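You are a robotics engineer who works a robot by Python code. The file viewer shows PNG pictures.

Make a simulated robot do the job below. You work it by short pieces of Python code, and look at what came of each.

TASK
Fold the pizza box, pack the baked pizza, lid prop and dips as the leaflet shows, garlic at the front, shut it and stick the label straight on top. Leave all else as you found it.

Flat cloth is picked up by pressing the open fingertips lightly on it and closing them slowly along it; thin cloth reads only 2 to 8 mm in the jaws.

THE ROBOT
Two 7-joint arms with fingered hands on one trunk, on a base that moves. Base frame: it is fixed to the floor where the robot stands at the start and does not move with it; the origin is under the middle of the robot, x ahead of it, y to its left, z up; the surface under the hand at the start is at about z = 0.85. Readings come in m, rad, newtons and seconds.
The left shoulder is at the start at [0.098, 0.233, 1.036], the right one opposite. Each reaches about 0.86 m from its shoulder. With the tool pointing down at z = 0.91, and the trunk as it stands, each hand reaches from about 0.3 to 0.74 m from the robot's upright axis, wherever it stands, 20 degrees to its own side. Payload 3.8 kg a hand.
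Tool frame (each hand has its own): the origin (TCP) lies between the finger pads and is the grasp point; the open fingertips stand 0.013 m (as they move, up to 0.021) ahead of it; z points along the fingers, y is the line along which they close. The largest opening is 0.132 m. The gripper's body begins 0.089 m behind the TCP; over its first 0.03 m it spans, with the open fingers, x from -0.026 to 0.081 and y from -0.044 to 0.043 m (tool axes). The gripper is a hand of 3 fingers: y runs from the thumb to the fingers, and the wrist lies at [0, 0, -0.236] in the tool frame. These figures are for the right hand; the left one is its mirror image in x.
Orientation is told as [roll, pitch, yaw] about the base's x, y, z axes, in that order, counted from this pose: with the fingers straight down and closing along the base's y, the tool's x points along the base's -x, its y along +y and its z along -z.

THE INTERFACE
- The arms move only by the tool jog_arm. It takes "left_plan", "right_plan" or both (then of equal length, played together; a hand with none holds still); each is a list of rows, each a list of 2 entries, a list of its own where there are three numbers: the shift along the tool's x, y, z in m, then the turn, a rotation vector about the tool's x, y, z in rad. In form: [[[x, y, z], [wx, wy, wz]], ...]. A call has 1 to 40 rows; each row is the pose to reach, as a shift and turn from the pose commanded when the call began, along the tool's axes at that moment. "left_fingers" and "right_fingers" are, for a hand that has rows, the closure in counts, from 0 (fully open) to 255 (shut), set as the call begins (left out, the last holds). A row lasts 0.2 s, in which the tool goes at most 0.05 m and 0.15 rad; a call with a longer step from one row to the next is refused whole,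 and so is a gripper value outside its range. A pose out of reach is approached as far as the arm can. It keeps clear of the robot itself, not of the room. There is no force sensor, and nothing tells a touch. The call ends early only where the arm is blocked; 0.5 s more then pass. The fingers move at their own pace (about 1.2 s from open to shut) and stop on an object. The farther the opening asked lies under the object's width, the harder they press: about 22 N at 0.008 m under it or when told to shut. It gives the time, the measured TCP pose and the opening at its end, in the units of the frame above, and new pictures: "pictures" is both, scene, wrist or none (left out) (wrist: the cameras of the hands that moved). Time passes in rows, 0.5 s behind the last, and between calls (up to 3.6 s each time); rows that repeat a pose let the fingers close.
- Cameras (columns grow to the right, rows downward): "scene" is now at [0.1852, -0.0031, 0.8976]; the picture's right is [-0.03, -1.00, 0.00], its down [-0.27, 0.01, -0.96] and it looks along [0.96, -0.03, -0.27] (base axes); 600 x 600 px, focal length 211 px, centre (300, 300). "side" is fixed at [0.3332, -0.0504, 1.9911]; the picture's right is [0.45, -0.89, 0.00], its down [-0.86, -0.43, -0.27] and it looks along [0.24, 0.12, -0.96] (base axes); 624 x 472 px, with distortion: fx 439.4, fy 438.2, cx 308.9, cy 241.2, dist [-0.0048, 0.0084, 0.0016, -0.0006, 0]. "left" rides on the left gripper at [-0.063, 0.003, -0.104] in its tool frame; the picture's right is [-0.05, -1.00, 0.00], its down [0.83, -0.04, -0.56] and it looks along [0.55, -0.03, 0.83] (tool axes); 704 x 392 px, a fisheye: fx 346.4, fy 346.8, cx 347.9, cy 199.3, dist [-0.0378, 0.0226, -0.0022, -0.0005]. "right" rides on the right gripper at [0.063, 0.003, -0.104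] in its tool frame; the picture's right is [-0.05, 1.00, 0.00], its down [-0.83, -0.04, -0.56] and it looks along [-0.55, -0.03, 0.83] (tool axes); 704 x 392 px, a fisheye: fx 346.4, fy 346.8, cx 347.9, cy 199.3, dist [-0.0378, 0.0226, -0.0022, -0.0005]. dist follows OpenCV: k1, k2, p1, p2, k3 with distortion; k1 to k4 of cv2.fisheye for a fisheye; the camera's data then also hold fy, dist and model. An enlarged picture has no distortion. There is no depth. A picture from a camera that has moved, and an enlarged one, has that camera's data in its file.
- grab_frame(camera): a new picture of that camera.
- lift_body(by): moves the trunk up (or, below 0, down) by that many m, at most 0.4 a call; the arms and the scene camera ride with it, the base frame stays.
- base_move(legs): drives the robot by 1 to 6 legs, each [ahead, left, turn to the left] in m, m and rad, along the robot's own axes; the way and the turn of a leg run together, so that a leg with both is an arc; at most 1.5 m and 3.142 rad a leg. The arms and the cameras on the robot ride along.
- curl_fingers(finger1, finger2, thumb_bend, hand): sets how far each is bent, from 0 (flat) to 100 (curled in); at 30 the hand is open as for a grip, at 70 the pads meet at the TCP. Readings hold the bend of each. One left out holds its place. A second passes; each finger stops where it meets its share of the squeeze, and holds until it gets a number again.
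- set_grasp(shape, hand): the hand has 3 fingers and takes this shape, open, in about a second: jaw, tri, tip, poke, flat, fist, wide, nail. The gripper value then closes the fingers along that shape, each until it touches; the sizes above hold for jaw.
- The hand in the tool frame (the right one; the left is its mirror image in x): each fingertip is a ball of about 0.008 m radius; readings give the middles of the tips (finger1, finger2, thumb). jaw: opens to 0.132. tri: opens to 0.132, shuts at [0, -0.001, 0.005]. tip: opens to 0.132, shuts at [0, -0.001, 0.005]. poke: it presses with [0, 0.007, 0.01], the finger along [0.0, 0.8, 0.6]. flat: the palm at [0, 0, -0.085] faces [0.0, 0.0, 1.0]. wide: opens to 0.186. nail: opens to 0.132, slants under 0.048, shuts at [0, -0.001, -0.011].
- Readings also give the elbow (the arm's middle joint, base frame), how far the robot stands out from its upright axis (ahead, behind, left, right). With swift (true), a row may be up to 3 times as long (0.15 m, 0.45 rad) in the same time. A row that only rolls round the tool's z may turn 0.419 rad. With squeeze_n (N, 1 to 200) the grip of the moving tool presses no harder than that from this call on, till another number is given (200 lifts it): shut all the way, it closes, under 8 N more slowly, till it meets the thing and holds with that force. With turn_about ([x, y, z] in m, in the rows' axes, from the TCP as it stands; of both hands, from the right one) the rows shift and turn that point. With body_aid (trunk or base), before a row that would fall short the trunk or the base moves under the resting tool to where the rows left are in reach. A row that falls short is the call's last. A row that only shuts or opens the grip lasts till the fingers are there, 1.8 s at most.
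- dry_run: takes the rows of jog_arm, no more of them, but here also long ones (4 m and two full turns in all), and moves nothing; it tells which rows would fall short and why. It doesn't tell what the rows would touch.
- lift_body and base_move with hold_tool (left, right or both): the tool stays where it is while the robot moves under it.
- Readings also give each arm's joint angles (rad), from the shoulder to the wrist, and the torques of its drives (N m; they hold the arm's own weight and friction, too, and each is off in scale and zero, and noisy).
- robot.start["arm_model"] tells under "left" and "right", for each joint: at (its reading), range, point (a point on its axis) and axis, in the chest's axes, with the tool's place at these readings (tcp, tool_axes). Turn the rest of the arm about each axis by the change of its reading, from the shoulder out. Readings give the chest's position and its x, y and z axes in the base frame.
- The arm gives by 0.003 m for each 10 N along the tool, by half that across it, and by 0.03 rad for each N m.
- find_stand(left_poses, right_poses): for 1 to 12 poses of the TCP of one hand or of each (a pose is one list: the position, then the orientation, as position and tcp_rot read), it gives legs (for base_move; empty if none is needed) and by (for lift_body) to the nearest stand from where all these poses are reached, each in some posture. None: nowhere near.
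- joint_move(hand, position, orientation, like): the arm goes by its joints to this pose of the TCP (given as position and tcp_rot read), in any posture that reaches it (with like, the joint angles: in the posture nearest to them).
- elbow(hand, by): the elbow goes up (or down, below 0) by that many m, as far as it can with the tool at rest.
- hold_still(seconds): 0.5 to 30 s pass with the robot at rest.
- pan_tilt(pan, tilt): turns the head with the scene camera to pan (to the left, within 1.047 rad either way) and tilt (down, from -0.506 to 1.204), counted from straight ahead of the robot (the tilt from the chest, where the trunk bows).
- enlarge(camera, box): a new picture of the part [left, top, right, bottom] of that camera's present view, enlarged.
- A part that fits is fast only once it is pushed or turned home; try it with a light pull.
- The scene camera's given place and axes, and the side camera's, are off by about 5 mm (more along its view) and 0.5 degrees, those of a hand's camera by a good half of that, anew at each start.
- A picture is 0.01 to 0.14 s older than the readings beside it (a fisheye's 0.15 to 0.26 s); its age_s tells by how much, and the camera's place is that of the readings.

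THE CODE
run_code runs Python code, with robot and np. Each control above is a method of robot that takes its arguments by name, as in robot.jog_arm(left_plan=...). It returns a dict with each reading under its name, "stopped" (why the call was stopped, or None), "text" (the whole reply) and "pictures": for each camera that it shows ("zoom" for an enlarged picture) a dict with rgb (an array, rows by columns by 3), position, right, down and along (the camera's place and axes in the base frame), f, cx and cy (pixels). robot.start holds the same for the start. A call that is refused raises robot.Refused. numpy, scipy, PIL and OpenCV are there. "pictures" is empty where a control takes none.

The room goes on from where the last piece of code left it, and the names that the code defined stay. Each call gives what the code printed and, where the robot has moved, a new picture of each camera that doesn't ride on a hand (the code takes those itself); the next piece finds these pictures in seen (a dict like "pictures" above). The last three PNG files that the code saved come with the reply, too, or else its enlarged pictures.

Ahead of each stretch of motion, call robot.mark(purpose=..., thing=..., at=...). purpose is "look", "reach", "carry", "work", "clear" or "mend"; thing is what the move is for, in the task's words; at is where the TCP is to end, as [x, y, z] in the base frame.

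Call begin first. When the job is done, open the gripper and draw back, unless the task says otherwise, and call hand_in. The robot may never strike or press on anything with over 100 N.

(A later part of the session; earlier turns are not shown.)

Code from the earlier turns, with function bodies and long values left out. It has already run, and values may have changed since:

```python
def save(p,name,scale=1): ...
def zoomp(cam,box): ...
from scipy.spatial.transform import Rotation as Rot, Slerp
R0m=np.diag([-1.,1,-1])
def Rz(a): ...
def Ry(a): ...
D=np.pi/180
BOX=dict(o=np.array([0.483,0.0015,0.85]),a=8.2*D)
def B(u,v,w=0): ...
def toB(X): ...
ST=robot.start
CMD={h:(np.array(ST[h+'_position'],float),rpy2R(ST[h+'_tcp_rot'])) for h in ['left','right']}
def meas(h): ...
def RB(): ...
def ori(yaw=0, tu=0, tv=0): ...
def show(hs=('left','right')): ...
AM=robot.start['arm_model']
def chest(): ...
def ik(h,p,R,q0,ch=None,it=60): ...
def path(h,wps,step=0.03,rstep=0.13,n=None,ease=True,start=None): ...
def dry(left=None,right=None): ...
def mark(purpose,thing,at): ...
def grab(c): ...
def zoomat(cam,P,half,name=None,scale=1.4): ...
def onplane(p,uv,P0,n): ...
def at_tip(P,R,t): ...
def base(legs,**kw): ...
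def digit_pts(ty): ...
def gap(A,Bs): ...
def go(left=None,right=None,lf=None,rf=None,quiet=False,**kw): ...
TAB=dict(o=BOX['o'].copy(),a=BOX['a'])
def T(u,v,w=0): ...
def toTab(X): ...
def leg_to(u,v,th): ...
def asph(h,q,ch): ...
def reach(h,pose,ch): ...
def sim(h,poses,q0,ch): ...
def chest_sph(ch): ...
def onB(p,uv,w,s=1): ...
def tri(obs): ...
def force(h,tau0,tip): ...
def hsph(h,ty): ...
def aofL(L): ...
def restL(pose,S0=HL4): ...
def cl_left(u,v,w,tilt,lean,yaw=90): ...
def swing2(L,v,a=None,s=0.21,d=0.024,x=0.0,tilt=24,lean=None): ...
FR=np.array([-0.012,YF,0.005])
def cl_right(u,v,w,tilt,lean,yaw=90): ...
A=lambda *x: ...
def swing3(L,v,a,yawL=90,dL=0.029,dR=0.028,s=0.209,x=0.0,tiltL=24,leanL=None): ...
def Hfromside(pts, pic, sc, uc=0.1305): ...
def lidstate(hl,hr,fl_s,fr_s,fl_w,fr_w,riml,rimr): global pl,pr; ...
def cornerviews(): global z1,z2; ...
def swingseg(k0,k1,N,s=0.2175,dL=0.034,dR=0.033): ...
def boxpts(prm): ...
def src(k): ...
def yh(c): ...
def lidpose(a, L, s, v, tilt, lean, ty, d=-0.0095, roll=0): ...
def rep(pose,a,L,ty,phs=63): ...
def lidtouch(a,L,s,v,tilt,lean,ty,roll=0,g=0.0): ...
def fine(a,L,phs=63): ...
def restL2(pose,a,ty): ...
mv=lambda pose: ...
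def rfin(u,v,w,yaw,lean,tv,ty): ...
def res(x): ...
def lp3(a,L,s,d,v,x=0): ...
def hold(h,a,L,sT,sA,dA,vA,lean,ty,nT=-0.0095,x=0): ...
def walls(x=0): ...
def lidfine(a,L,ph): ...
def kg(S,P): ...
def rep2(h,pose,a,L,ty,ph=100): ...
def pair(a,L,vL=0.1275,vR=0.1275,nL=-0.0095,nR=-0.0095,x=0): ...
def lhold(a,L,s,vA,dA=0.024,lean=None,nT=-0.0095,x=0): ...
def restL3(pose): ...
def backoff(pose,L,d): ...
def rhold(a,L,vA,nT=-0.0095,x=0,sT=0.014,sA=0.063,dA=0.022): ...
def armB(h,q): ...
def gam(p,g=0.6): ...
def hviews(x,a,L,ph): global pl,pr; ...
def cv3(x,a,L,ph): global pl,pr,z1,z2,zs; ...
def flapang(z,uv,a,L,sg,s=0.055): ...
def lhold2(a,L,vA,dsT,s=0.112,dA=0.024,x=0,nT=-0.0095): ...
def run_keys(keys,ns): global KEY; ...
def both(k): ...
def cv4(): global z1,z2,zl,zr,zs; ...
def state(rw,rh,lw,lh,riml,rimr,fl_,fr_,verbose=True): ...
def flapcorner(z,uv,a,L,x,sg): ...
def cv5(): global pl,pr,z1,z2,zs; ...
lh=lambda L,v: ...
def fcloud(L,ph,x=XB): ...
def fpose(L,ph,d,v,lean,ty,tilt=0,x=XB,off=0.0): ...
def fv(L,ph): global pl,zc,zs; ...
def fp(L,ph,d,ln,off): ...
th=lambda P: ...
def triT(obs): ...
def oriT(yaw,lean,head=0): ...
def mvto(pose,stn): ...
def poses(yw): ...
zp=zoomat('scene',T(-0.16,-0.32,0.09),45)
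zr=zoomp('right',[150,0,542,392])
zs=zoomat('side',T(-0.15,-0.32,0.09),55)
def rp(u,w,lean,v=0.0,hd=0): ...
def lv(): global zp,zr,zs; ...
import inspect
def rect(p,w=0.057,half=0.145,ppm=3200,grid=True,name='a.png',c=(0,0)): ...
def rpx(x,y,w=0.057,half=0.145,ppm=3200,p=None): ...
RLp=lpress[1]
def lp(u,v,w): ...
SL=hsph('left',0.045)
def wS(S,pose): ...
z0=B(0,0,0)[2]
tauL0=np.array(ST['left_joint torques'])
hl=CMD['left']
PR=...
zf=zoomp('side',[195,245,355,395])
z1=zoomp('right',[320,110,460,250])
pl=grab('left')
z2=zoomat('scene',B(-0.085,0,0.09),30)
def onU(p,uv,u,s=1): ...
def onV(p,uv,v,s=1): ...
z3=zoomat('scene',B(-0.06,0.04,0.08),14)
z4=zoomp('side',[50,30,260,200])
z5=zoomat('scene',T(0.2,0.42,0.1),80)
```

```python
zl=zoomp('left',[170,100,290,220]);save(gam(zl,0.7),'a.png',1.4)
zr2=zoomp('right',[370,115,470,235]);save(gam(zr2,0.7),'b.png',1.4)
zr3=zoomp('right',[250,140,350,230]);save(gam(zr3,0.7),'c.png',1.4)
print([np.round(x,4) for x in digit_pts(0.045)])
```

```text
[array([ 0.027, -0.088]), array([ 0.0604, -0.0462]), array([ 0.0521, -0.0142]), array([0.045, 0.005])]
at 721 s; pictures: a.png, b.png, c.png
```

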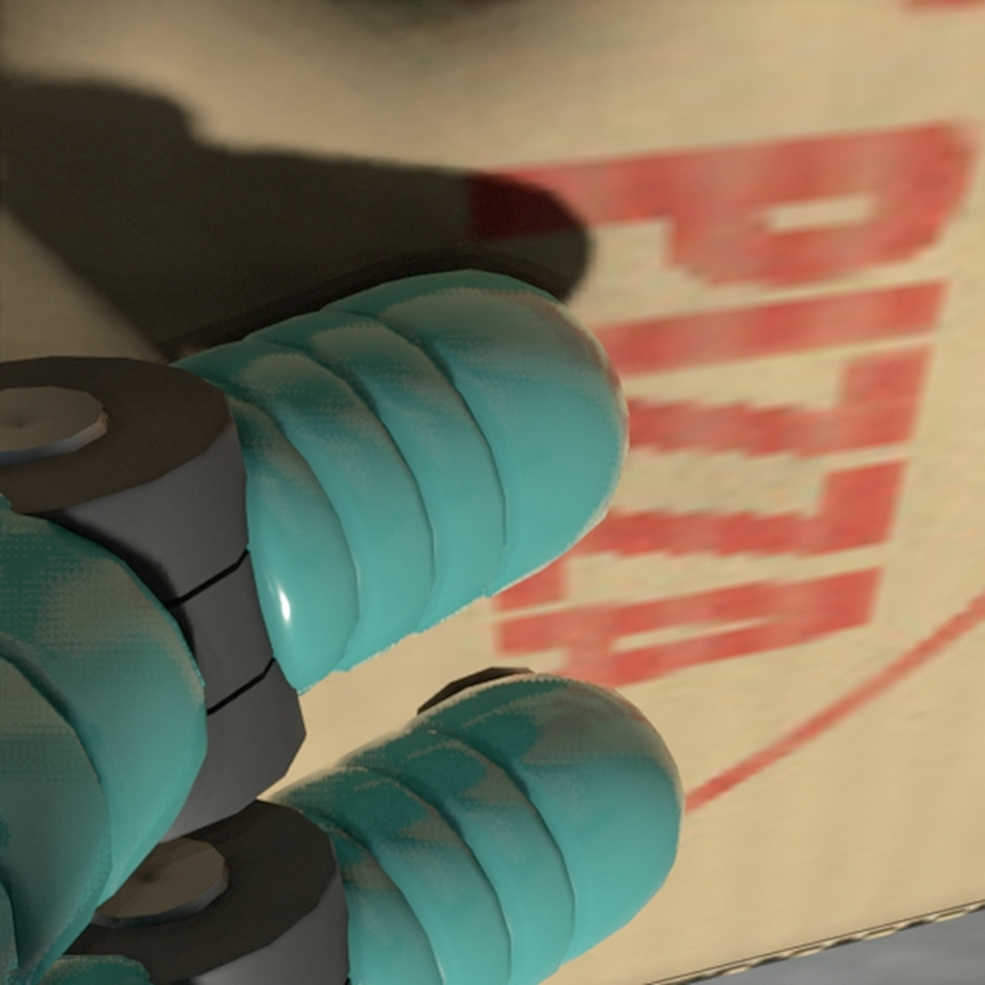

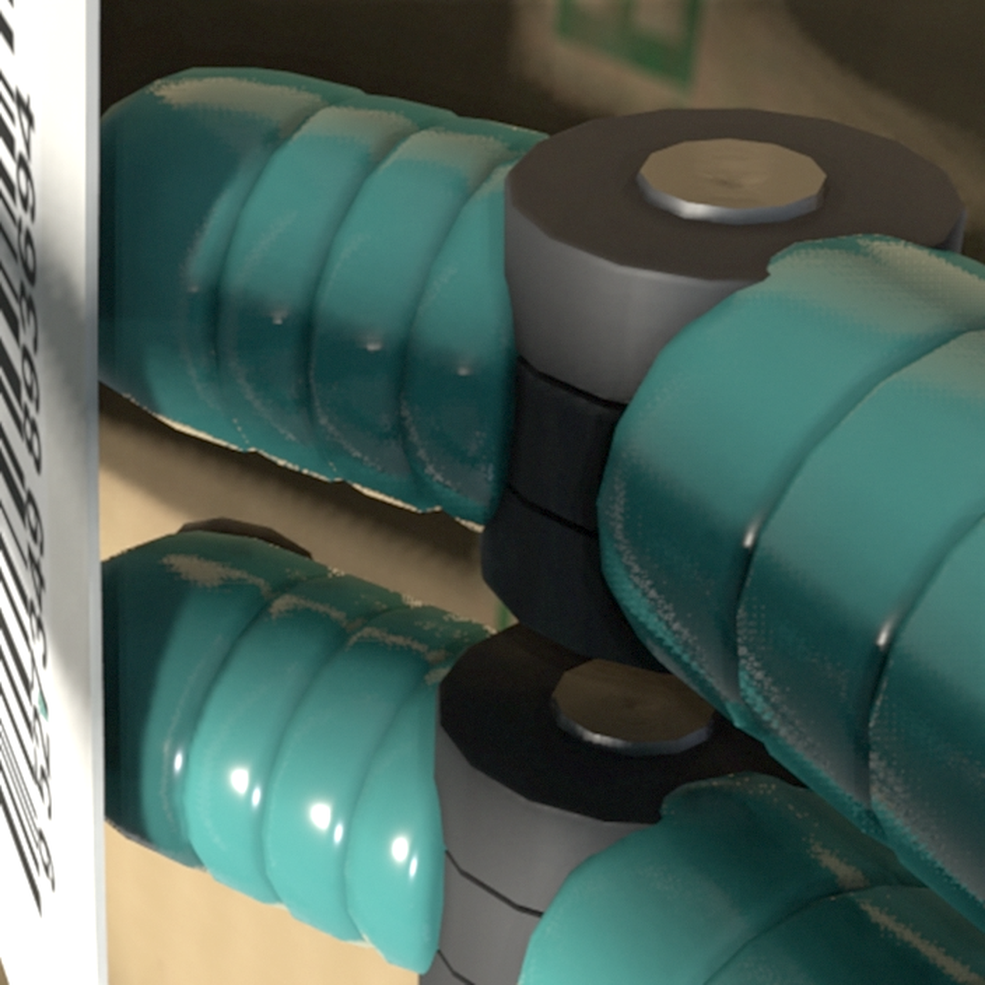

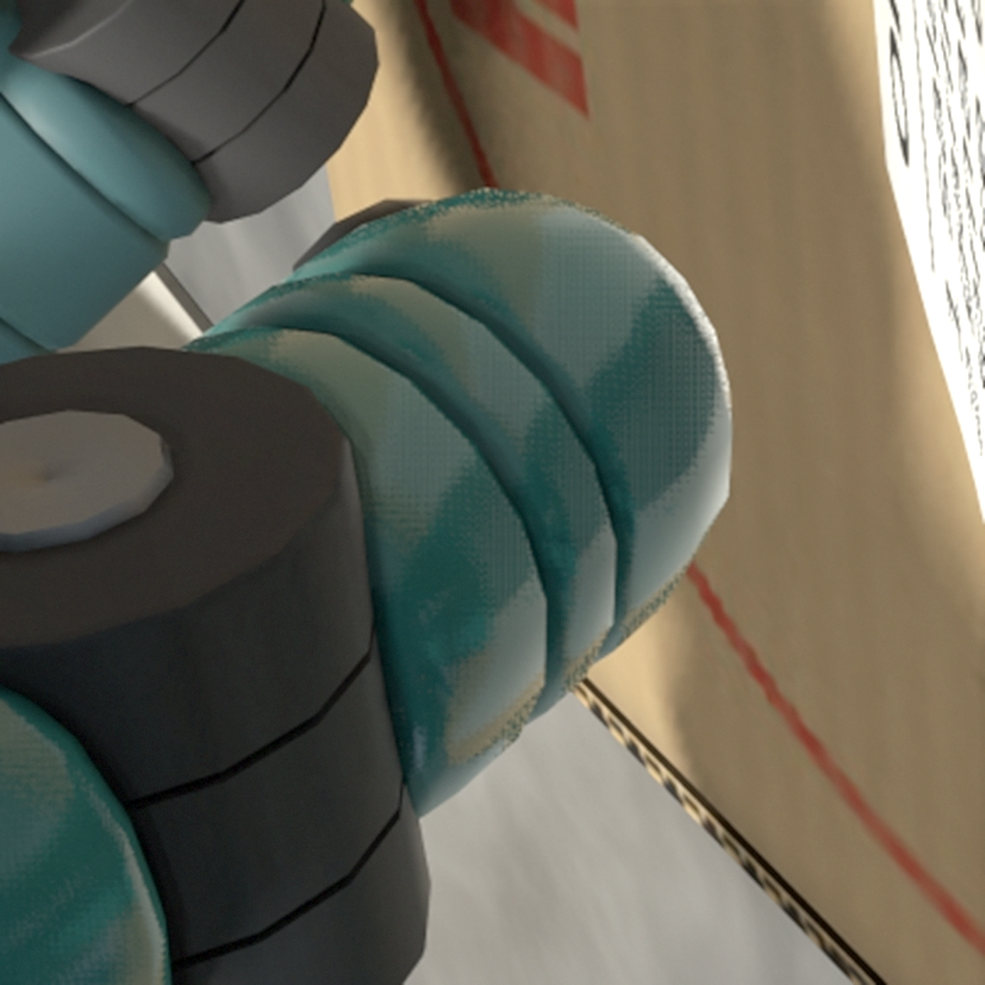

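```python
def fitbox(p):
    im=p['rgb'].astype(int);m=(im[...,0]-im[...,1]>70)&(im[...,1]<95)
    yy,xx=np.nonzero(m);P=np.array([onB(p,(x,y),0.057) for x,y in zip(xx[::2],yy[::2])]);c=np.zeros(2)
    for tol in (0.025,0.012,0.005,0.003):
        r=np.hypot(P[:,0]-c[0],P[:,1]-c[1]);Q=P[np.abs(r-0.1075)<tol]
        sol=np.linalg.lstsq(np.c_[2*Q[:,0],2*Q[:,1],np.ones(len(Q))],Q[:,0]**2+Q[:,1]**2,rcond=None)[0];c=sol[:2]
    return c,np.sqrt(sol[2]+c@c)
zf=zoomp('side',[190,250,355,405])
c,r=fitbox(zf);print(c,r)
BOXold=dict(BOX)
BOX['o']=B(c[0]-0.0013,c[1]-0.0009,0);BOX['a']+=0.55*D
raw=rect(zf,name='a.png')
print(toTab(BOX['o']),[toTab(B(-0.134,v,0)).round(3) for v in (0.128,-0.128)])
ch=chest();print(reach('left',meas('left'),ch),reach('right',meas('right'),ch))
print(toB(ch[0]),AM['left']['range'])
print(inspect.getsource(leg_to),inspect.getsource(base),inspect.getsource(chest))
```

```text
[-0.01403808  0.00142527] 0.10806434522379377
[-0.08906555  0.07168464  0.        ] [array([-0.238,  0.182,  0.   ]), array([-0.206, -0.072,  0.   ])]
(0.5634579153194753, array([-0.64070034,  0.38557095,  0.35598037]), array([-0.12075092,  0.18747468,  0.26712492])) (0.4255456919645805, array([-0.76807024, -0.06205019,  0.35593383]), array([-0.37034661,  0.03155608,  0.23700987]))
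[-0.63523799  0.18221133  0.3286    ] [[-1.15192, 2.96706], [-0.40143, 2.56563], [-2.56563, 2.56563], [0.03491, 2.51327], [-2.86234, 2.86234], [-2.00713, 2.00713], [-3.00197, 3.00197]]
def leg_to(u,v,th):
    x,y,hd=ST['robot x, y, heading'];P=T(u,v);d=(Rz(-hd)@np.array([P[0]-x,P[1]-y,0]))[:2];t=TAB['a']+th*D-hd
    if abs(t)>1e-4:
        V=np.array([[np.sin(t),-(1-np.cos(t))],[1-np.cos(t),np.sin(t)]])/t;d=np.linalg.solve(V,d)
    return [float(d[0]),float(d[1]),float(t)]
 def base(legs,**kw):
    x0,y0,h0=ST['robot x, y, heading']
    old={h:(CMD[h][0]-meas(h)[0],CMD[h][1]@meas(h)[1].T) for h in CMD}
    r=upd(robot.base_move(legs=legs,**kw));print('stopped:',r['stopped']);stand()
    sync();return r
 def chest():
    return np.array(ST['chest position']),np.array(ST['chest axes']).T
at 721 s; pictures: a.png
```

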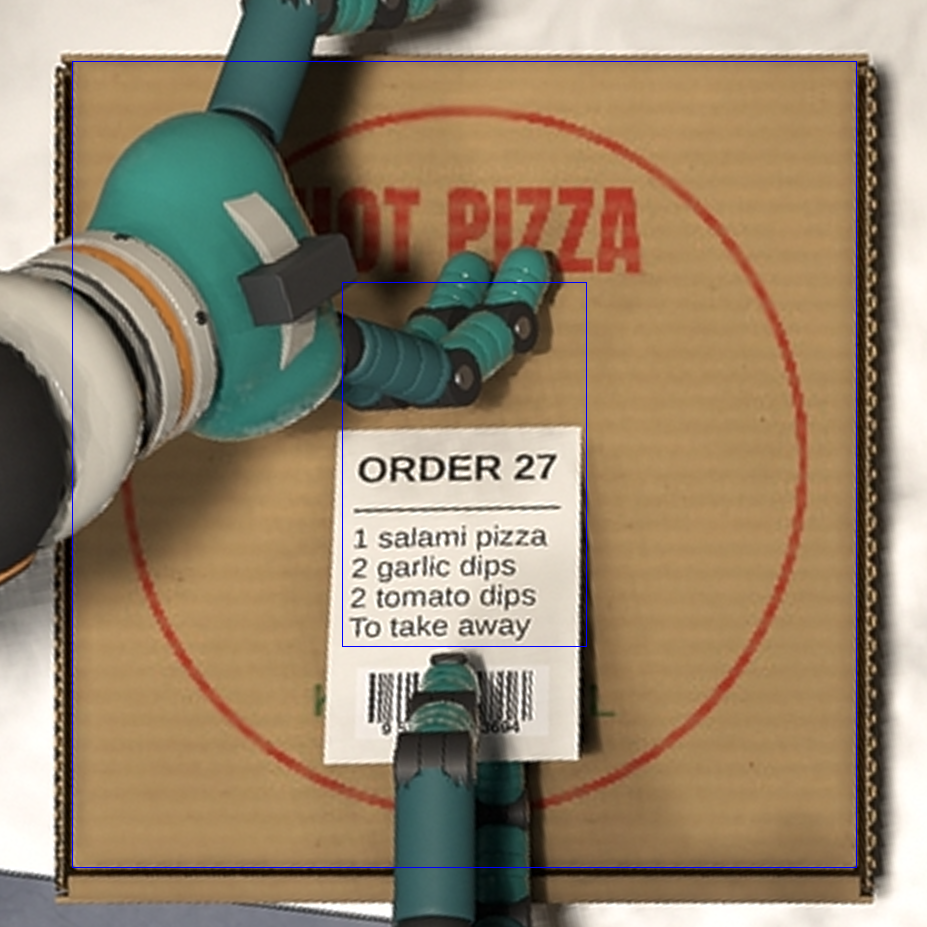

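```python
def yh(c): return 0.066*(1-c/255)+0.008
CL=225;ty=yh(CL);FM=np.array([0,ty,0.005])
def lq(u,v,w,yaw=0,tu=0,tv=0): return at_tip(B(u,v,w),ori(yaw,tu,tv),FM)
qL=ST['left_joint angles'];qR=ST['right_joint angles']
ch0=chest()
hs=lambda ch: np.r_[chest_sph(ch),[[*toTab(ch[0]+ch[1]@np.array([0.185,0,-0.09])),0.062]]]
for du,dv in [(0.05,-0.02),(0.065,-0.02),(0.08,-0.02),(0.065,-0.04)]:
    d=RB()@np.array([du,dv,0]);ch=(ch0[0]+d,ch0[1])
    sl=(lp(0.054,0,0.12)[0]+d,RLp);sr=(CMD['right'][0]+d+[0,0,0.025],CMD['right'][1])
    PL=path('left',[lq(0.03,0,0.11),lq(0.016,0,0.065)],start=sl);PR=path('right',[rp(-0.02,0.13,57),rp(-0.043,0.078,49),rp(-0.10,0.10,49)],start=sr,step=0.01)
    a=sim('left',PL,qL,ch);b=sim('right',PR,qR,ch)
    print(du,dv,'L',round(max(x[1] for x in a),4),a[-1][0].round(2),round(reach('left',PL[-1],ch)[0],3),'R',round(max(x[1] for x in b),4),b[len(b)//2][0].round(2),b[-1][0].round(2),b[-1][2].round(2),
      'head',round(min(gap(asph('right',x[0],ch)[3:],hs(ch)) for x in b),3))
for tyr in (0.008,0.016,0.025):
    S=hsph('right',tyr);print(tyr,gap(wS(hsph('left',ty),lq(0.016,0,0.063)),wS(S,rp(-0.043,0.078,49))),(wS(S,rp(-0.043,0.078,49))[:,2]-S[:,3]).min()-z0)
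```

```text
0.05 -0.02 L 0.0001 [ 1.75  0.39 -1.62  0.69 -1.27  1.39 -0.55] 0.607 R 0.0002 [ 2.05  0.47 -2.08  1.79  0.58 -0.79 -1.08] [ 2.11  0.56 -2.06  2.04  0.56 -0.92 -1.01] [-0.43 -0.17  0.47] head -0.02
0.065 -0.02 L 0.0001 [ 1.76  0.44 -1.63  0.82 -1.28  1.37 -0.47] 0.596 R 0.0002 [ 2.05  0.49 -2.08  1.86  0.57 -0.83 -1.06] [ 2.11  0.57 -2.06  2.1   0.54 -0.96 -0.99] [-0.41 -0.17  0.47] head -0.018
0.08 -0.02 L 0.0001 [ 1.77  0.48 -1.64  0.93 -1.28  1.34 -0.4 ] 0.584 R 0.0002 [ 2.05  0.51 -2.07  1.91  0.53 -0.88 -1.03] [ 2.11  0.59 -2.06  2.15  0.52 -1.01 -0.97] [-0.4  -0.17  0.47] head -0.016
0.065 -0.04 L 0.0001 [ 1.76  0.52 -1.64  0.94 -1.28  1.35 -0.43] 0.583 R 0.0002 [ 2.05  0.44 -2.05  1.83  0.57 -0.87 -1.05] [ 2.11  0.52 -2.04  2.08  0.58 -0.99 -0.98] [-0.4  -0.17  0.47] head -0.023
0.008 0.02324156903605805 0.06390906509779593
0.016 0.019003402776479043 0.0579246467164356
0.025 0.015127899395722857 0.05113226049443065
at 721 s; pictures: none, as the robot has not moved
```

```python
A0=asph('right',qR,ch0);H0=hs(ch0)
G=np.linalg.norm(A0[:,None,:3]-H0[None,:,:3],axis=2)-A0[:,None,3]-H0[None,:,3];print(G.min(1).round(3),G.argmin(1),len(H0))
d=RB()@np.array([0.065,-0.015,0]);ch=(ch0[0]+d,ch0[1])
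for x in (b[len(b)//2],b[-1]):
    q_,e_,_=ik('right',*rp(-0.10,0.10,49),x[0],ch)
    A0=asph('right',q_,ch);H0=hs(ch);G=np.linalg.norm(A0[:,None,:3]-H0[None,:,:3],axis=2)-A0[:,None,3]-H0[None,:,3];print(G.min(1).round(3))
print(toTab(np.array([*ST['robot x, y, heading'][:2],0.85])),np.degrees(ST['robot x, y, heading'][2]-TAB['a']))
```

```text
[-0.028 -0.028 -0.023 -0.009  0.012  0.039  0.069  0.102  0.136  0.146  0.135  0.128  0.126  0.128  0.134  0.136  0.125  0.121] [1 2 2 2 2 2 2 2 2 2 2 2 2 2 2 9 9 9] 10
[-0.028 -0.029 -0.025 -0.011  0.01   0.036  0.066  0.099  0.134  0.144  0.124  0.107  0.095  0.088  0.086  0.087  0.081  0.063]
[-0.028 -0.029 -0.025 -0.011  0.01   0.036  0.066  0.099  0.133  0.143  0.124  0.107  0.095  0.088  0.086  0.087  0.081  0.063]
[-0.72750687  0.16848609  0.        ] -15.87763445475303
at 721 s; pictures: none, as the robot has not moved
```

```python
dS=np.array([0.065,-0.015,0])
lw2=lq(0.02-dS[0],0.105-dS[1],0.115)
l0=CMD['left']
PL=path('left',[(l0[0]+np.array([0,0,0.02]),l0[1]),(0.5*(l0[0]+lw2[0])+np.array([0,0,0.025]),Slerp([0,1],Rot.from_matrix([l0[1],lw2[1]]))(0.45).as_matrix()),lw2],step=0.02,rstep=0.14)
r0=CMD['right']
PR=path('right',[(r0[0]+np.array([0,0,0.004]),r0[1]),rp(-0.086,0.140,57,0.015,1.2)],n=len(PL))
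print(len(PL),[round(gap(wS(hsph('left',0.045),a),wS(hsph('right',0.016),b)),3) for a,b in zip(PL,PR)][::2],[round(float((wS(SL,b)[:,2]-SL[:,3]).min()-z0),3) for b in PL][::2])
r=dry(left=PL,right=PR)
if 'every row' in r['text']:
    mark('mend','label',PR[-1][0])
    go(left=PL,right=PR,lf=CL,rf=255,squeeze_n=10)
    lv()
```

```text
17 [0.072, 0.069, 0.06, 0.062, 0.072, 0.08, 0.057, 0.038, 0.021] [0.069, 0.08, 0.089, 0.095, 0.1, 0.104, 0.106, 0.108, 0.107]
dry: every row is in reach
left B [-45.7 104.6 121. ] err [-0.7  0.4  1. ] roterr [-0.3  0.2  0. ] w 0.0167 elb [-183.  365.  405.] q [ 1.8   0.82 -1.62  1.26 -1.28  1.38 -0.4 ]
    tips(B) [[-33.4, 120.2, 115.7], [-58.2, 120.4, 115.8], [-45.8, 88.1, 118.1]] tq [18.84, 5.12, 3.94, 1.5, -0.33, 0.05, -0.17]
right B [-90.2  15.1 142.7] err [ 0.   0.2 -0. ] roterr [ 0.  -0.2 -0. ] w 0.0 elb [-415. -180.  465.] q [ 2.09  0.56 -2.04  1.88  0.46 -0.86 -1.04]
    tips(B) [[-89.5, 3.3, 133.9], [-92.7, 27.0, 129.9], [-84.8, 15.4, 145.1]] tq [14.67, 4.79, 5.32, -1.85, -0.55, -0.43, -0.01]
at 725 s; pictures: scene, side, a.png, b.png, c.png
```

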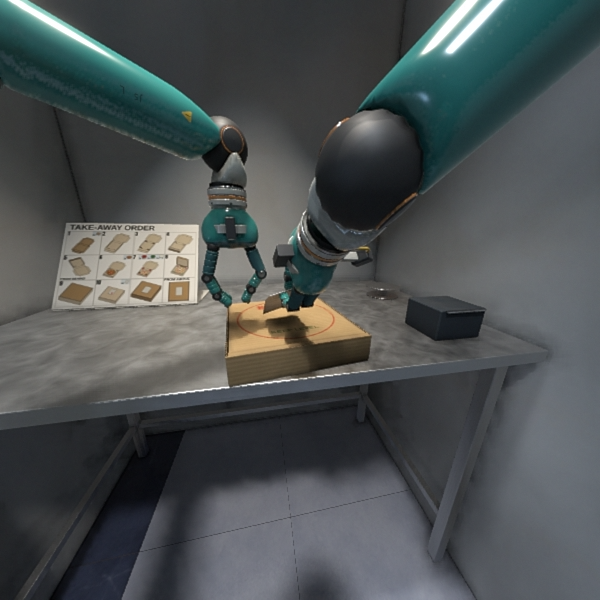

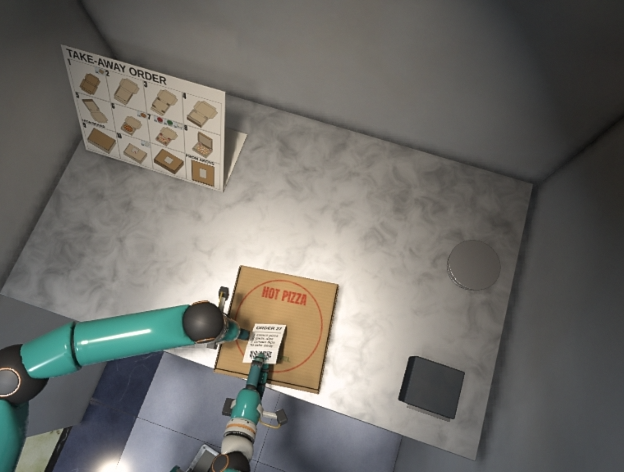

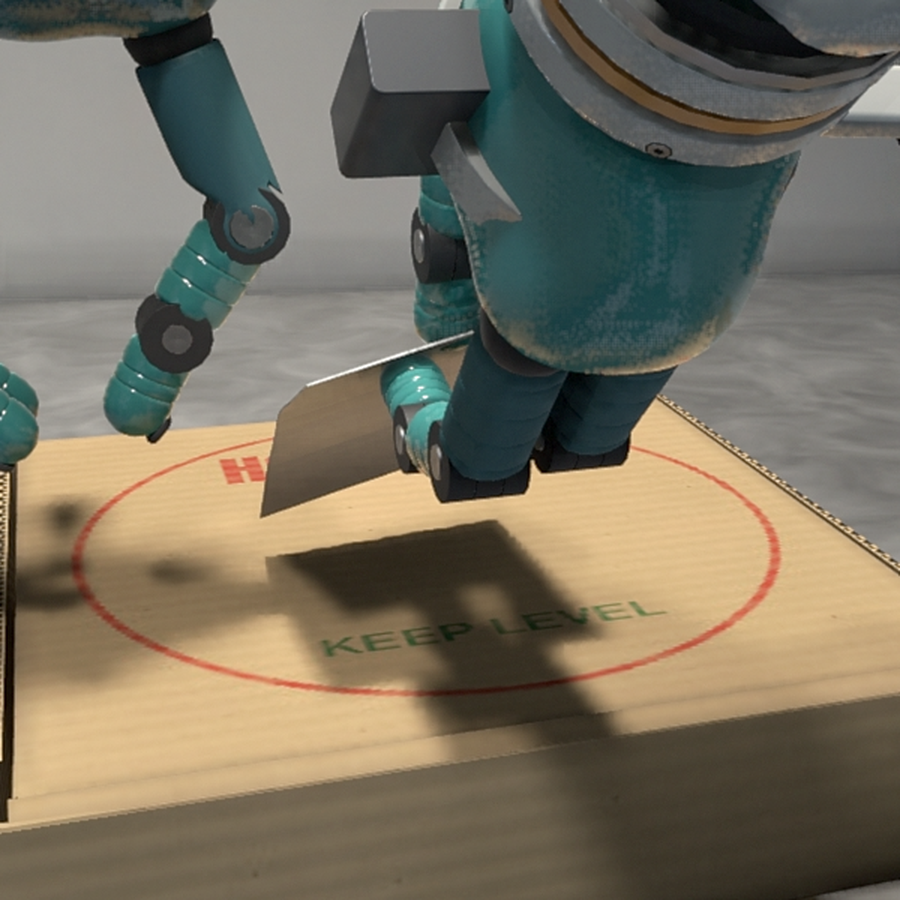

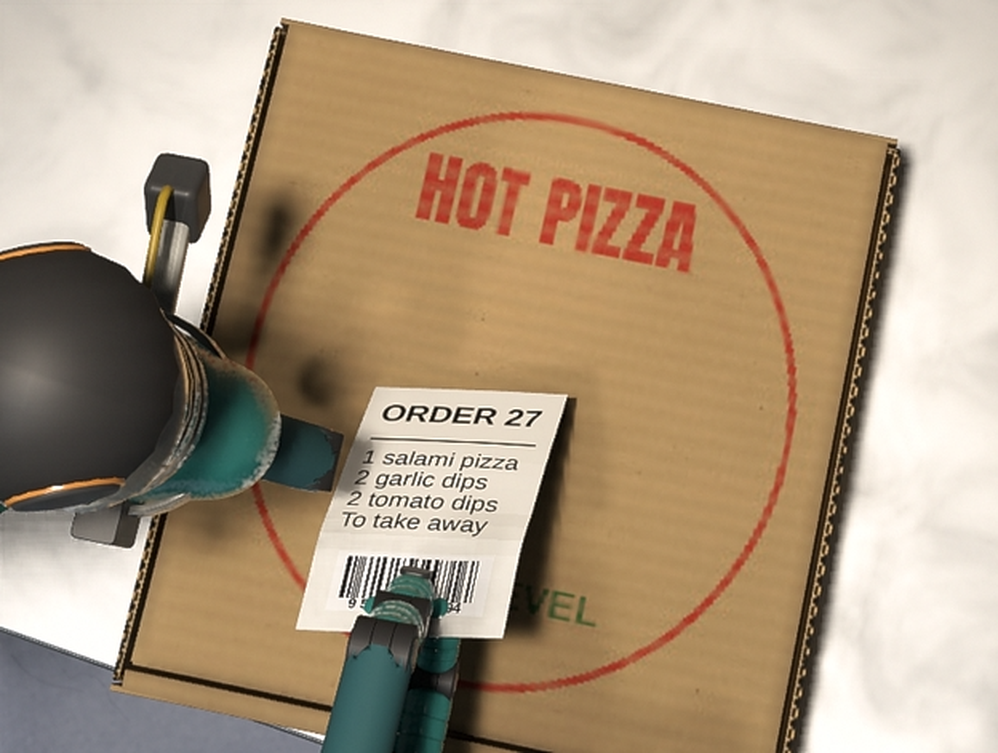

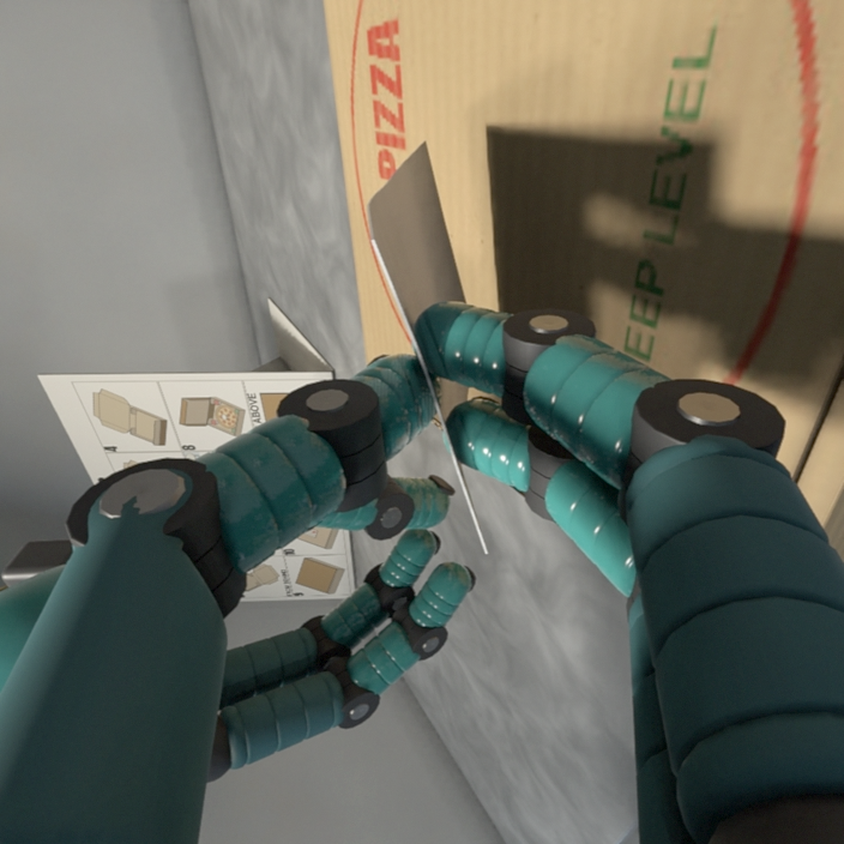

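```python
print(ST['right_bend'],ST['right_fingertips'])
FLc=tri([(zs,np.array([376,388])/1.6),(zp,np.array([260,517])/1.5)]);FRc=tri([(zs,np.array([568,395])/1.6),(zr,np.array([426,142])/1.2)])
NLc=tri([(zs,np.array([297,629])/1.6),(zp,np.array([306,386])/1.5),(zr,np.array([487,553])/1.2)]);NRc=tri([(zs,np.array([502,638])/1.6),(zr,np.array([372,240])/1.2)])
print(FLc,FRc,NLc,NRc,sep='\n')
x,y,hd=ST['robot x, y, heading'];d=Rz(-hd)@RB()@dS;print(d)
if min(FLc[0][2],FRc[0][2])>0.063:
    mark('carry','label',CMD['right'][0]+RB()@dS)
    r=base([[float(d[0]),float(d[1]),0.0]]);show(('left','right'))
    lv()
```

```text
[71.0, 68.0, 70.0] [[0.0118, 0.0072, 0.0051], [-0.012, 0.012, 0.005], [-0.0002, -0.0049, 0.0032]]
(array([-0.0085,  0.0549,  0.0677]), array([0.0017, 0.0017]))
(array([ 0.0021, -0.0212,  0.0818]), array([0.0004, 0.0004]))
(array([-0.1006,  0.0541,  0.1336]), array([0.0018, 0.0012, 0.0008]))
(array([-0.0887, -0.0211,  0.1511]), array([0.0007, 0.0007]))
[0.06567224 0.01171137 0.        ]
stopped: None
stand [-0.664  0.164] -15.8 out [0.642, 0.28, 0.423, 0.316]
left B [ 17.9  91.3 121.6] err [0. 0. 0.] roterr [0. 0. 0.] w 0.0167 elb [-122.  346.  406.] q [ 1.8   0.82 -1.62  1.26 -1.28  1.38 -0.4 ]
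    tips(B) [[30.2, 106.9, 116.3], [5.4, 107.0, 116.4], [17.8, 74.8, 118.7]] tq [18.16, 4.44, 3.52, 0.53, -0.41, -0.13, -0.22]
right B [-26.1   0.6 144.2] err [0. 0. 0.] roterr [0. 0. 0.] w 0.0 elb [-351. -192.  464.] q [ 2.09  0.56 -2.04  1.88  0.47 -0.86 -1.04]
    tips(B) [[-25.5, -11.2, 135.4], [-28.7, 12.6, 131.4], [-20.8, 0.9, 146.6]] tq [13.94, 4.78, 5.1, -2.19, -0.6, -0.34, 0.02]
at 727 s; pictures: scene, side, a.png, b.png, c.png
```

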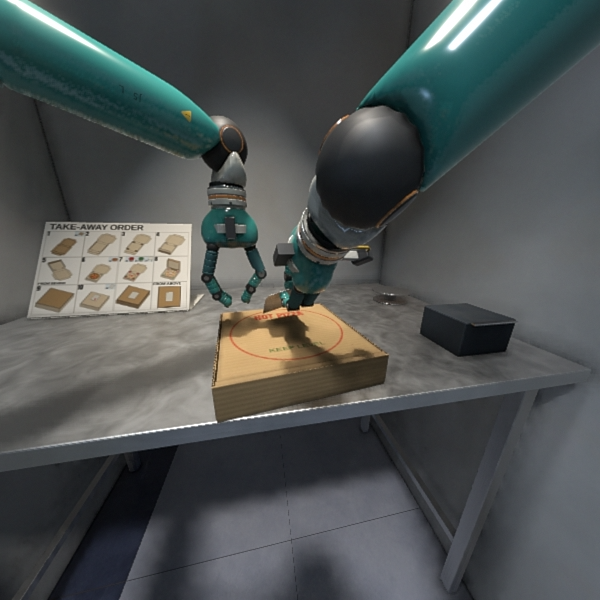

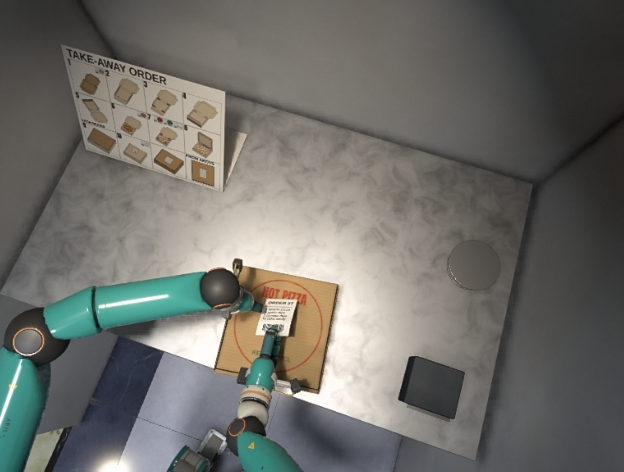

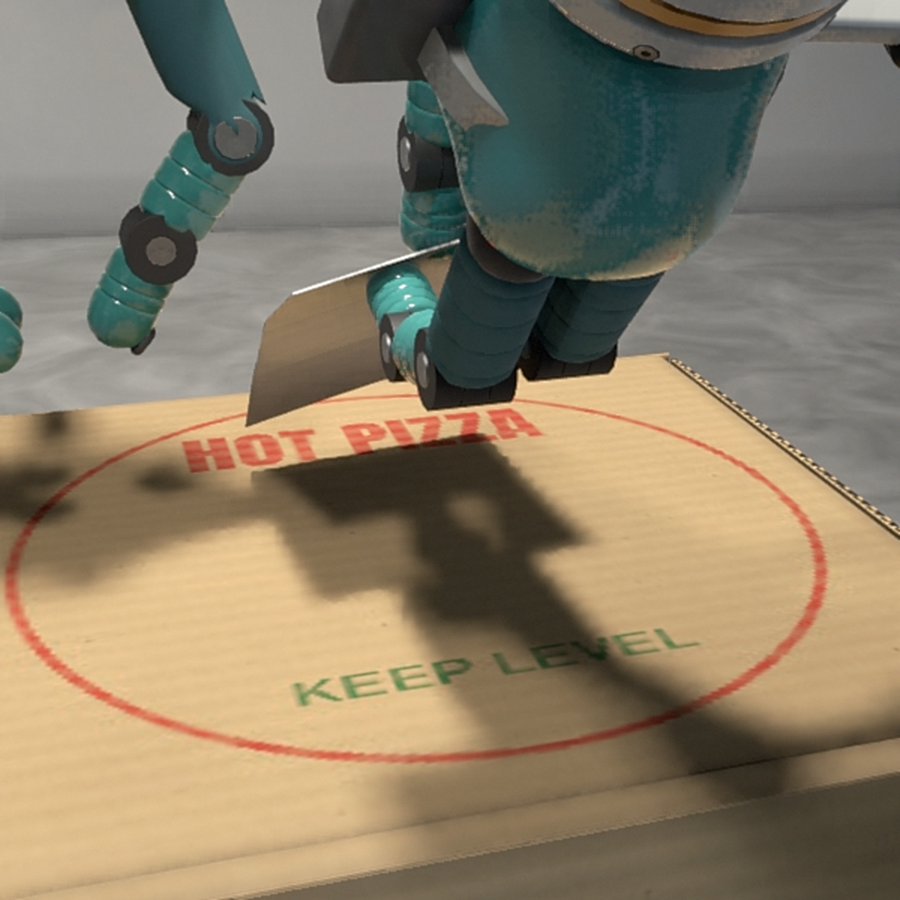

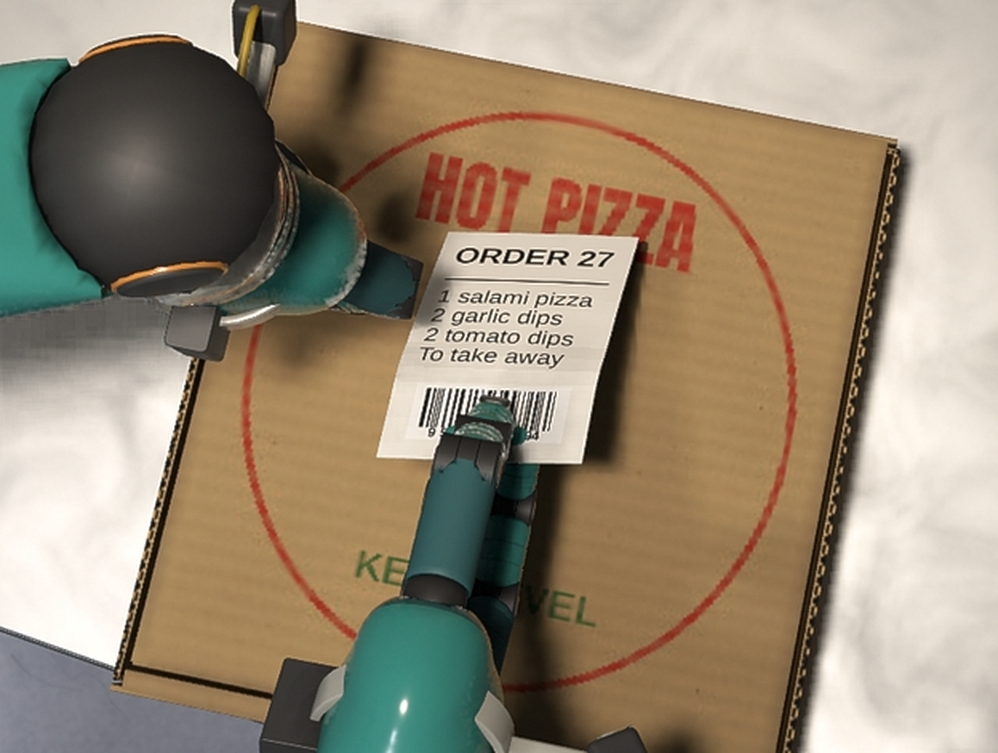

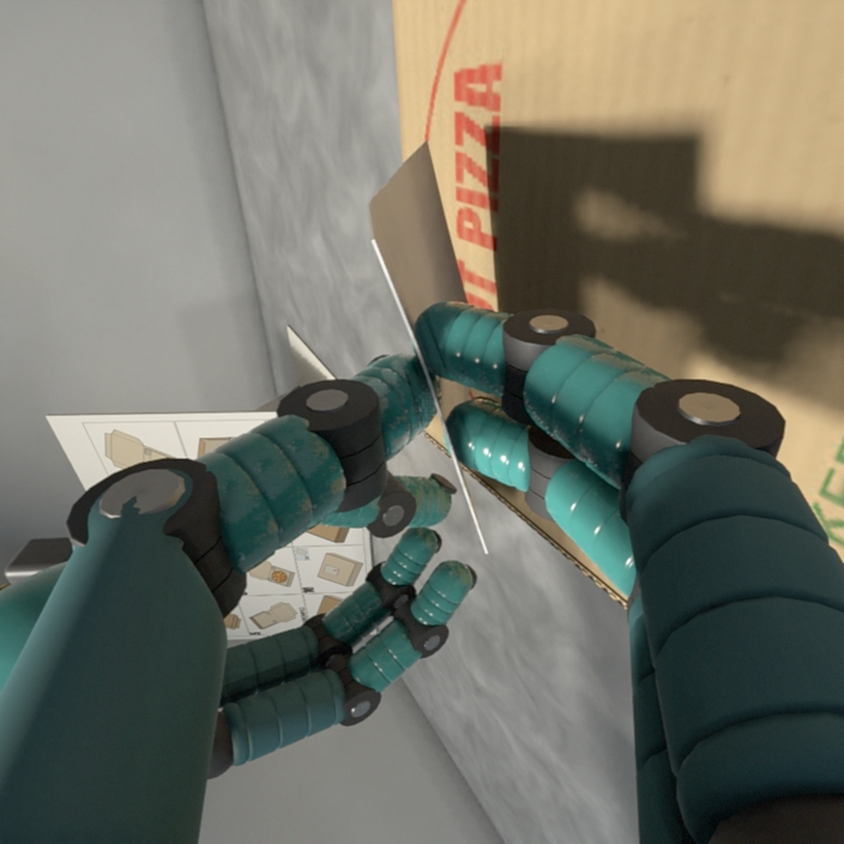

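```python
FLc=tri([(zs,np.array([448,233])/1.6),(zp,np.array([246,426])/1.5)]);FRc=tri([(zs,np.array([639,237])/1.6),(zr,np.array([427,142])/1.2)])
NLc=tri([(zs,np.array([377,457])/1.6),(zp,np.array([292,294])/1.5),(zr,np.array([487,553])/1.2)]);NRc=tri([(zs,np.array([583,464])/1.6),(zr,np.array([372,240])/1.2)])
H1R=tri([(zs,np.array([599,378])/1.6),(zr,np.array([370,204])/1.2)])
print(FLc,FRc,NLc,NRc,H1R,sep='\n')
pm,Rm=meas('right');tt=lambda X:Rm.T@(B(*X[0])-pm)
for n_,X in zip('FL FR NL NR H1R'.split(),(FLc,FRc,NLc,NRc,H1R)): print(n_,tt(X).round(4))
ax=(tt(FLc)-tt(FRc))+(tt(NLc)-tt(NRc));ax/=np.linalg.norm(ax);print(ax,np.degrees(np.arctan2(ax[1],-ax[0])),np.degrees(np.arcsin(ax[2])))
nm=0.5*(tt(NLc)+tt(NRc));fm=0.5*(tt(FLc)+tt(FRc));print(nm,fm,np.linalg.norm(fm-nm),(fm-nm)@ax)
```

```text
(array([0.0549, 0.0405, 0.0697]), array([0.0015, 0.0015]))
(array([ 0.0663, -0.036 ,  0.0811]), array([0.0011, 0.0011]))
(array([-0.0374,  0.0398,  0.1349]), array([0.0018, 0.0012, 0.001 ]))
(array([-0.0254, -0.0365,  0.1519]), array([0.0008, 0.0008]))
(array([ 0.0062, -0.0348,  0.1357]), array([0.0007, 0.0007]))
FL [-0.0383  0.018   0.1091]
FR [0.0385 0.0032 0.1112]
NL [-0.0394  0.0135 -0.0038]
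NR [ 0.0371 -0.0064 -0.0042]
H1R [ 0.0361 -0.01    0.0311]
[-0.97528766  0.22070572 -0.01014686] 12.751154356060683 -0.5813821639244766
[-0.00114508  0.00354105 -0.00399725] [0.0001124 0.0106018 0.1101821] 0.11440437054588434 -0.000826628367307923
at 727 s; pictures: none, as the robot has not moved
```

```python
Cq=Rot.align_vectors([[-1,0,0]],[ax])[0].as_matrix();NM=nm.copy()
def rq(u,w,lean,v=0.0,hd=0): return at_tip(B(u,v,w),RB()@Rz(hd*D)@Ry(-lean*D)@Rz(90*D)@R0m@Cq,NM)
PR=path('right',[rq(-0.0335,0.132,57),rq(-0.036,0.122,56.5),rq(-0.045,0.105,53),rq(-0.048,0.092,49.5),rq(-0.0475,0.0835,47)],step=0.009,rstep=0.08)
S=hsph('right',0.010)
print(len(PR),[round(float((wS(S,b)[:,2]-S[:,3]).min()-z0),4) for b in PR],min(gap(wS(hsph('left',ty),CMD['left']),wS(S,b)) for b in PR))
r=dry(right=PR)
if 'every row' in r['text']:
    mark('carry','label',PR[-1][0])
    go(right=PR)
    lv();zf=zoomp('side',[190,250,355,405]);raw=rect(zf,name='b.png')
```

```text
11 [0.1167, 0.114, 0.1099, 0.1049, 0.0971, 0.0905, 0.0847, 0.0791, 0.0741, 0.0681, 0.0624] 0.03443641551887417
dry: every row is in reach
right B [-42.8  -2.3  84.2] err [-0.4 -0.3  1.1] roterr [ 0.2  0.1 -0. ] w 0.0 elb [-338. -196.  435.] q [ 2.    0.53 -2.01  1.82  0.66 -0.82 -0.99]
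    tips(B) [[-45.7, -12.2, 73.7], [-45.2, 12.1, 74.1], [-37.1, -3.2, 85.5]] tq [15.09, 5.39, 5.42, -1.34, -0.63, -0.24, 0.04]
at 729 s; pictures: scene, side, a.png, c.png, b.png
```

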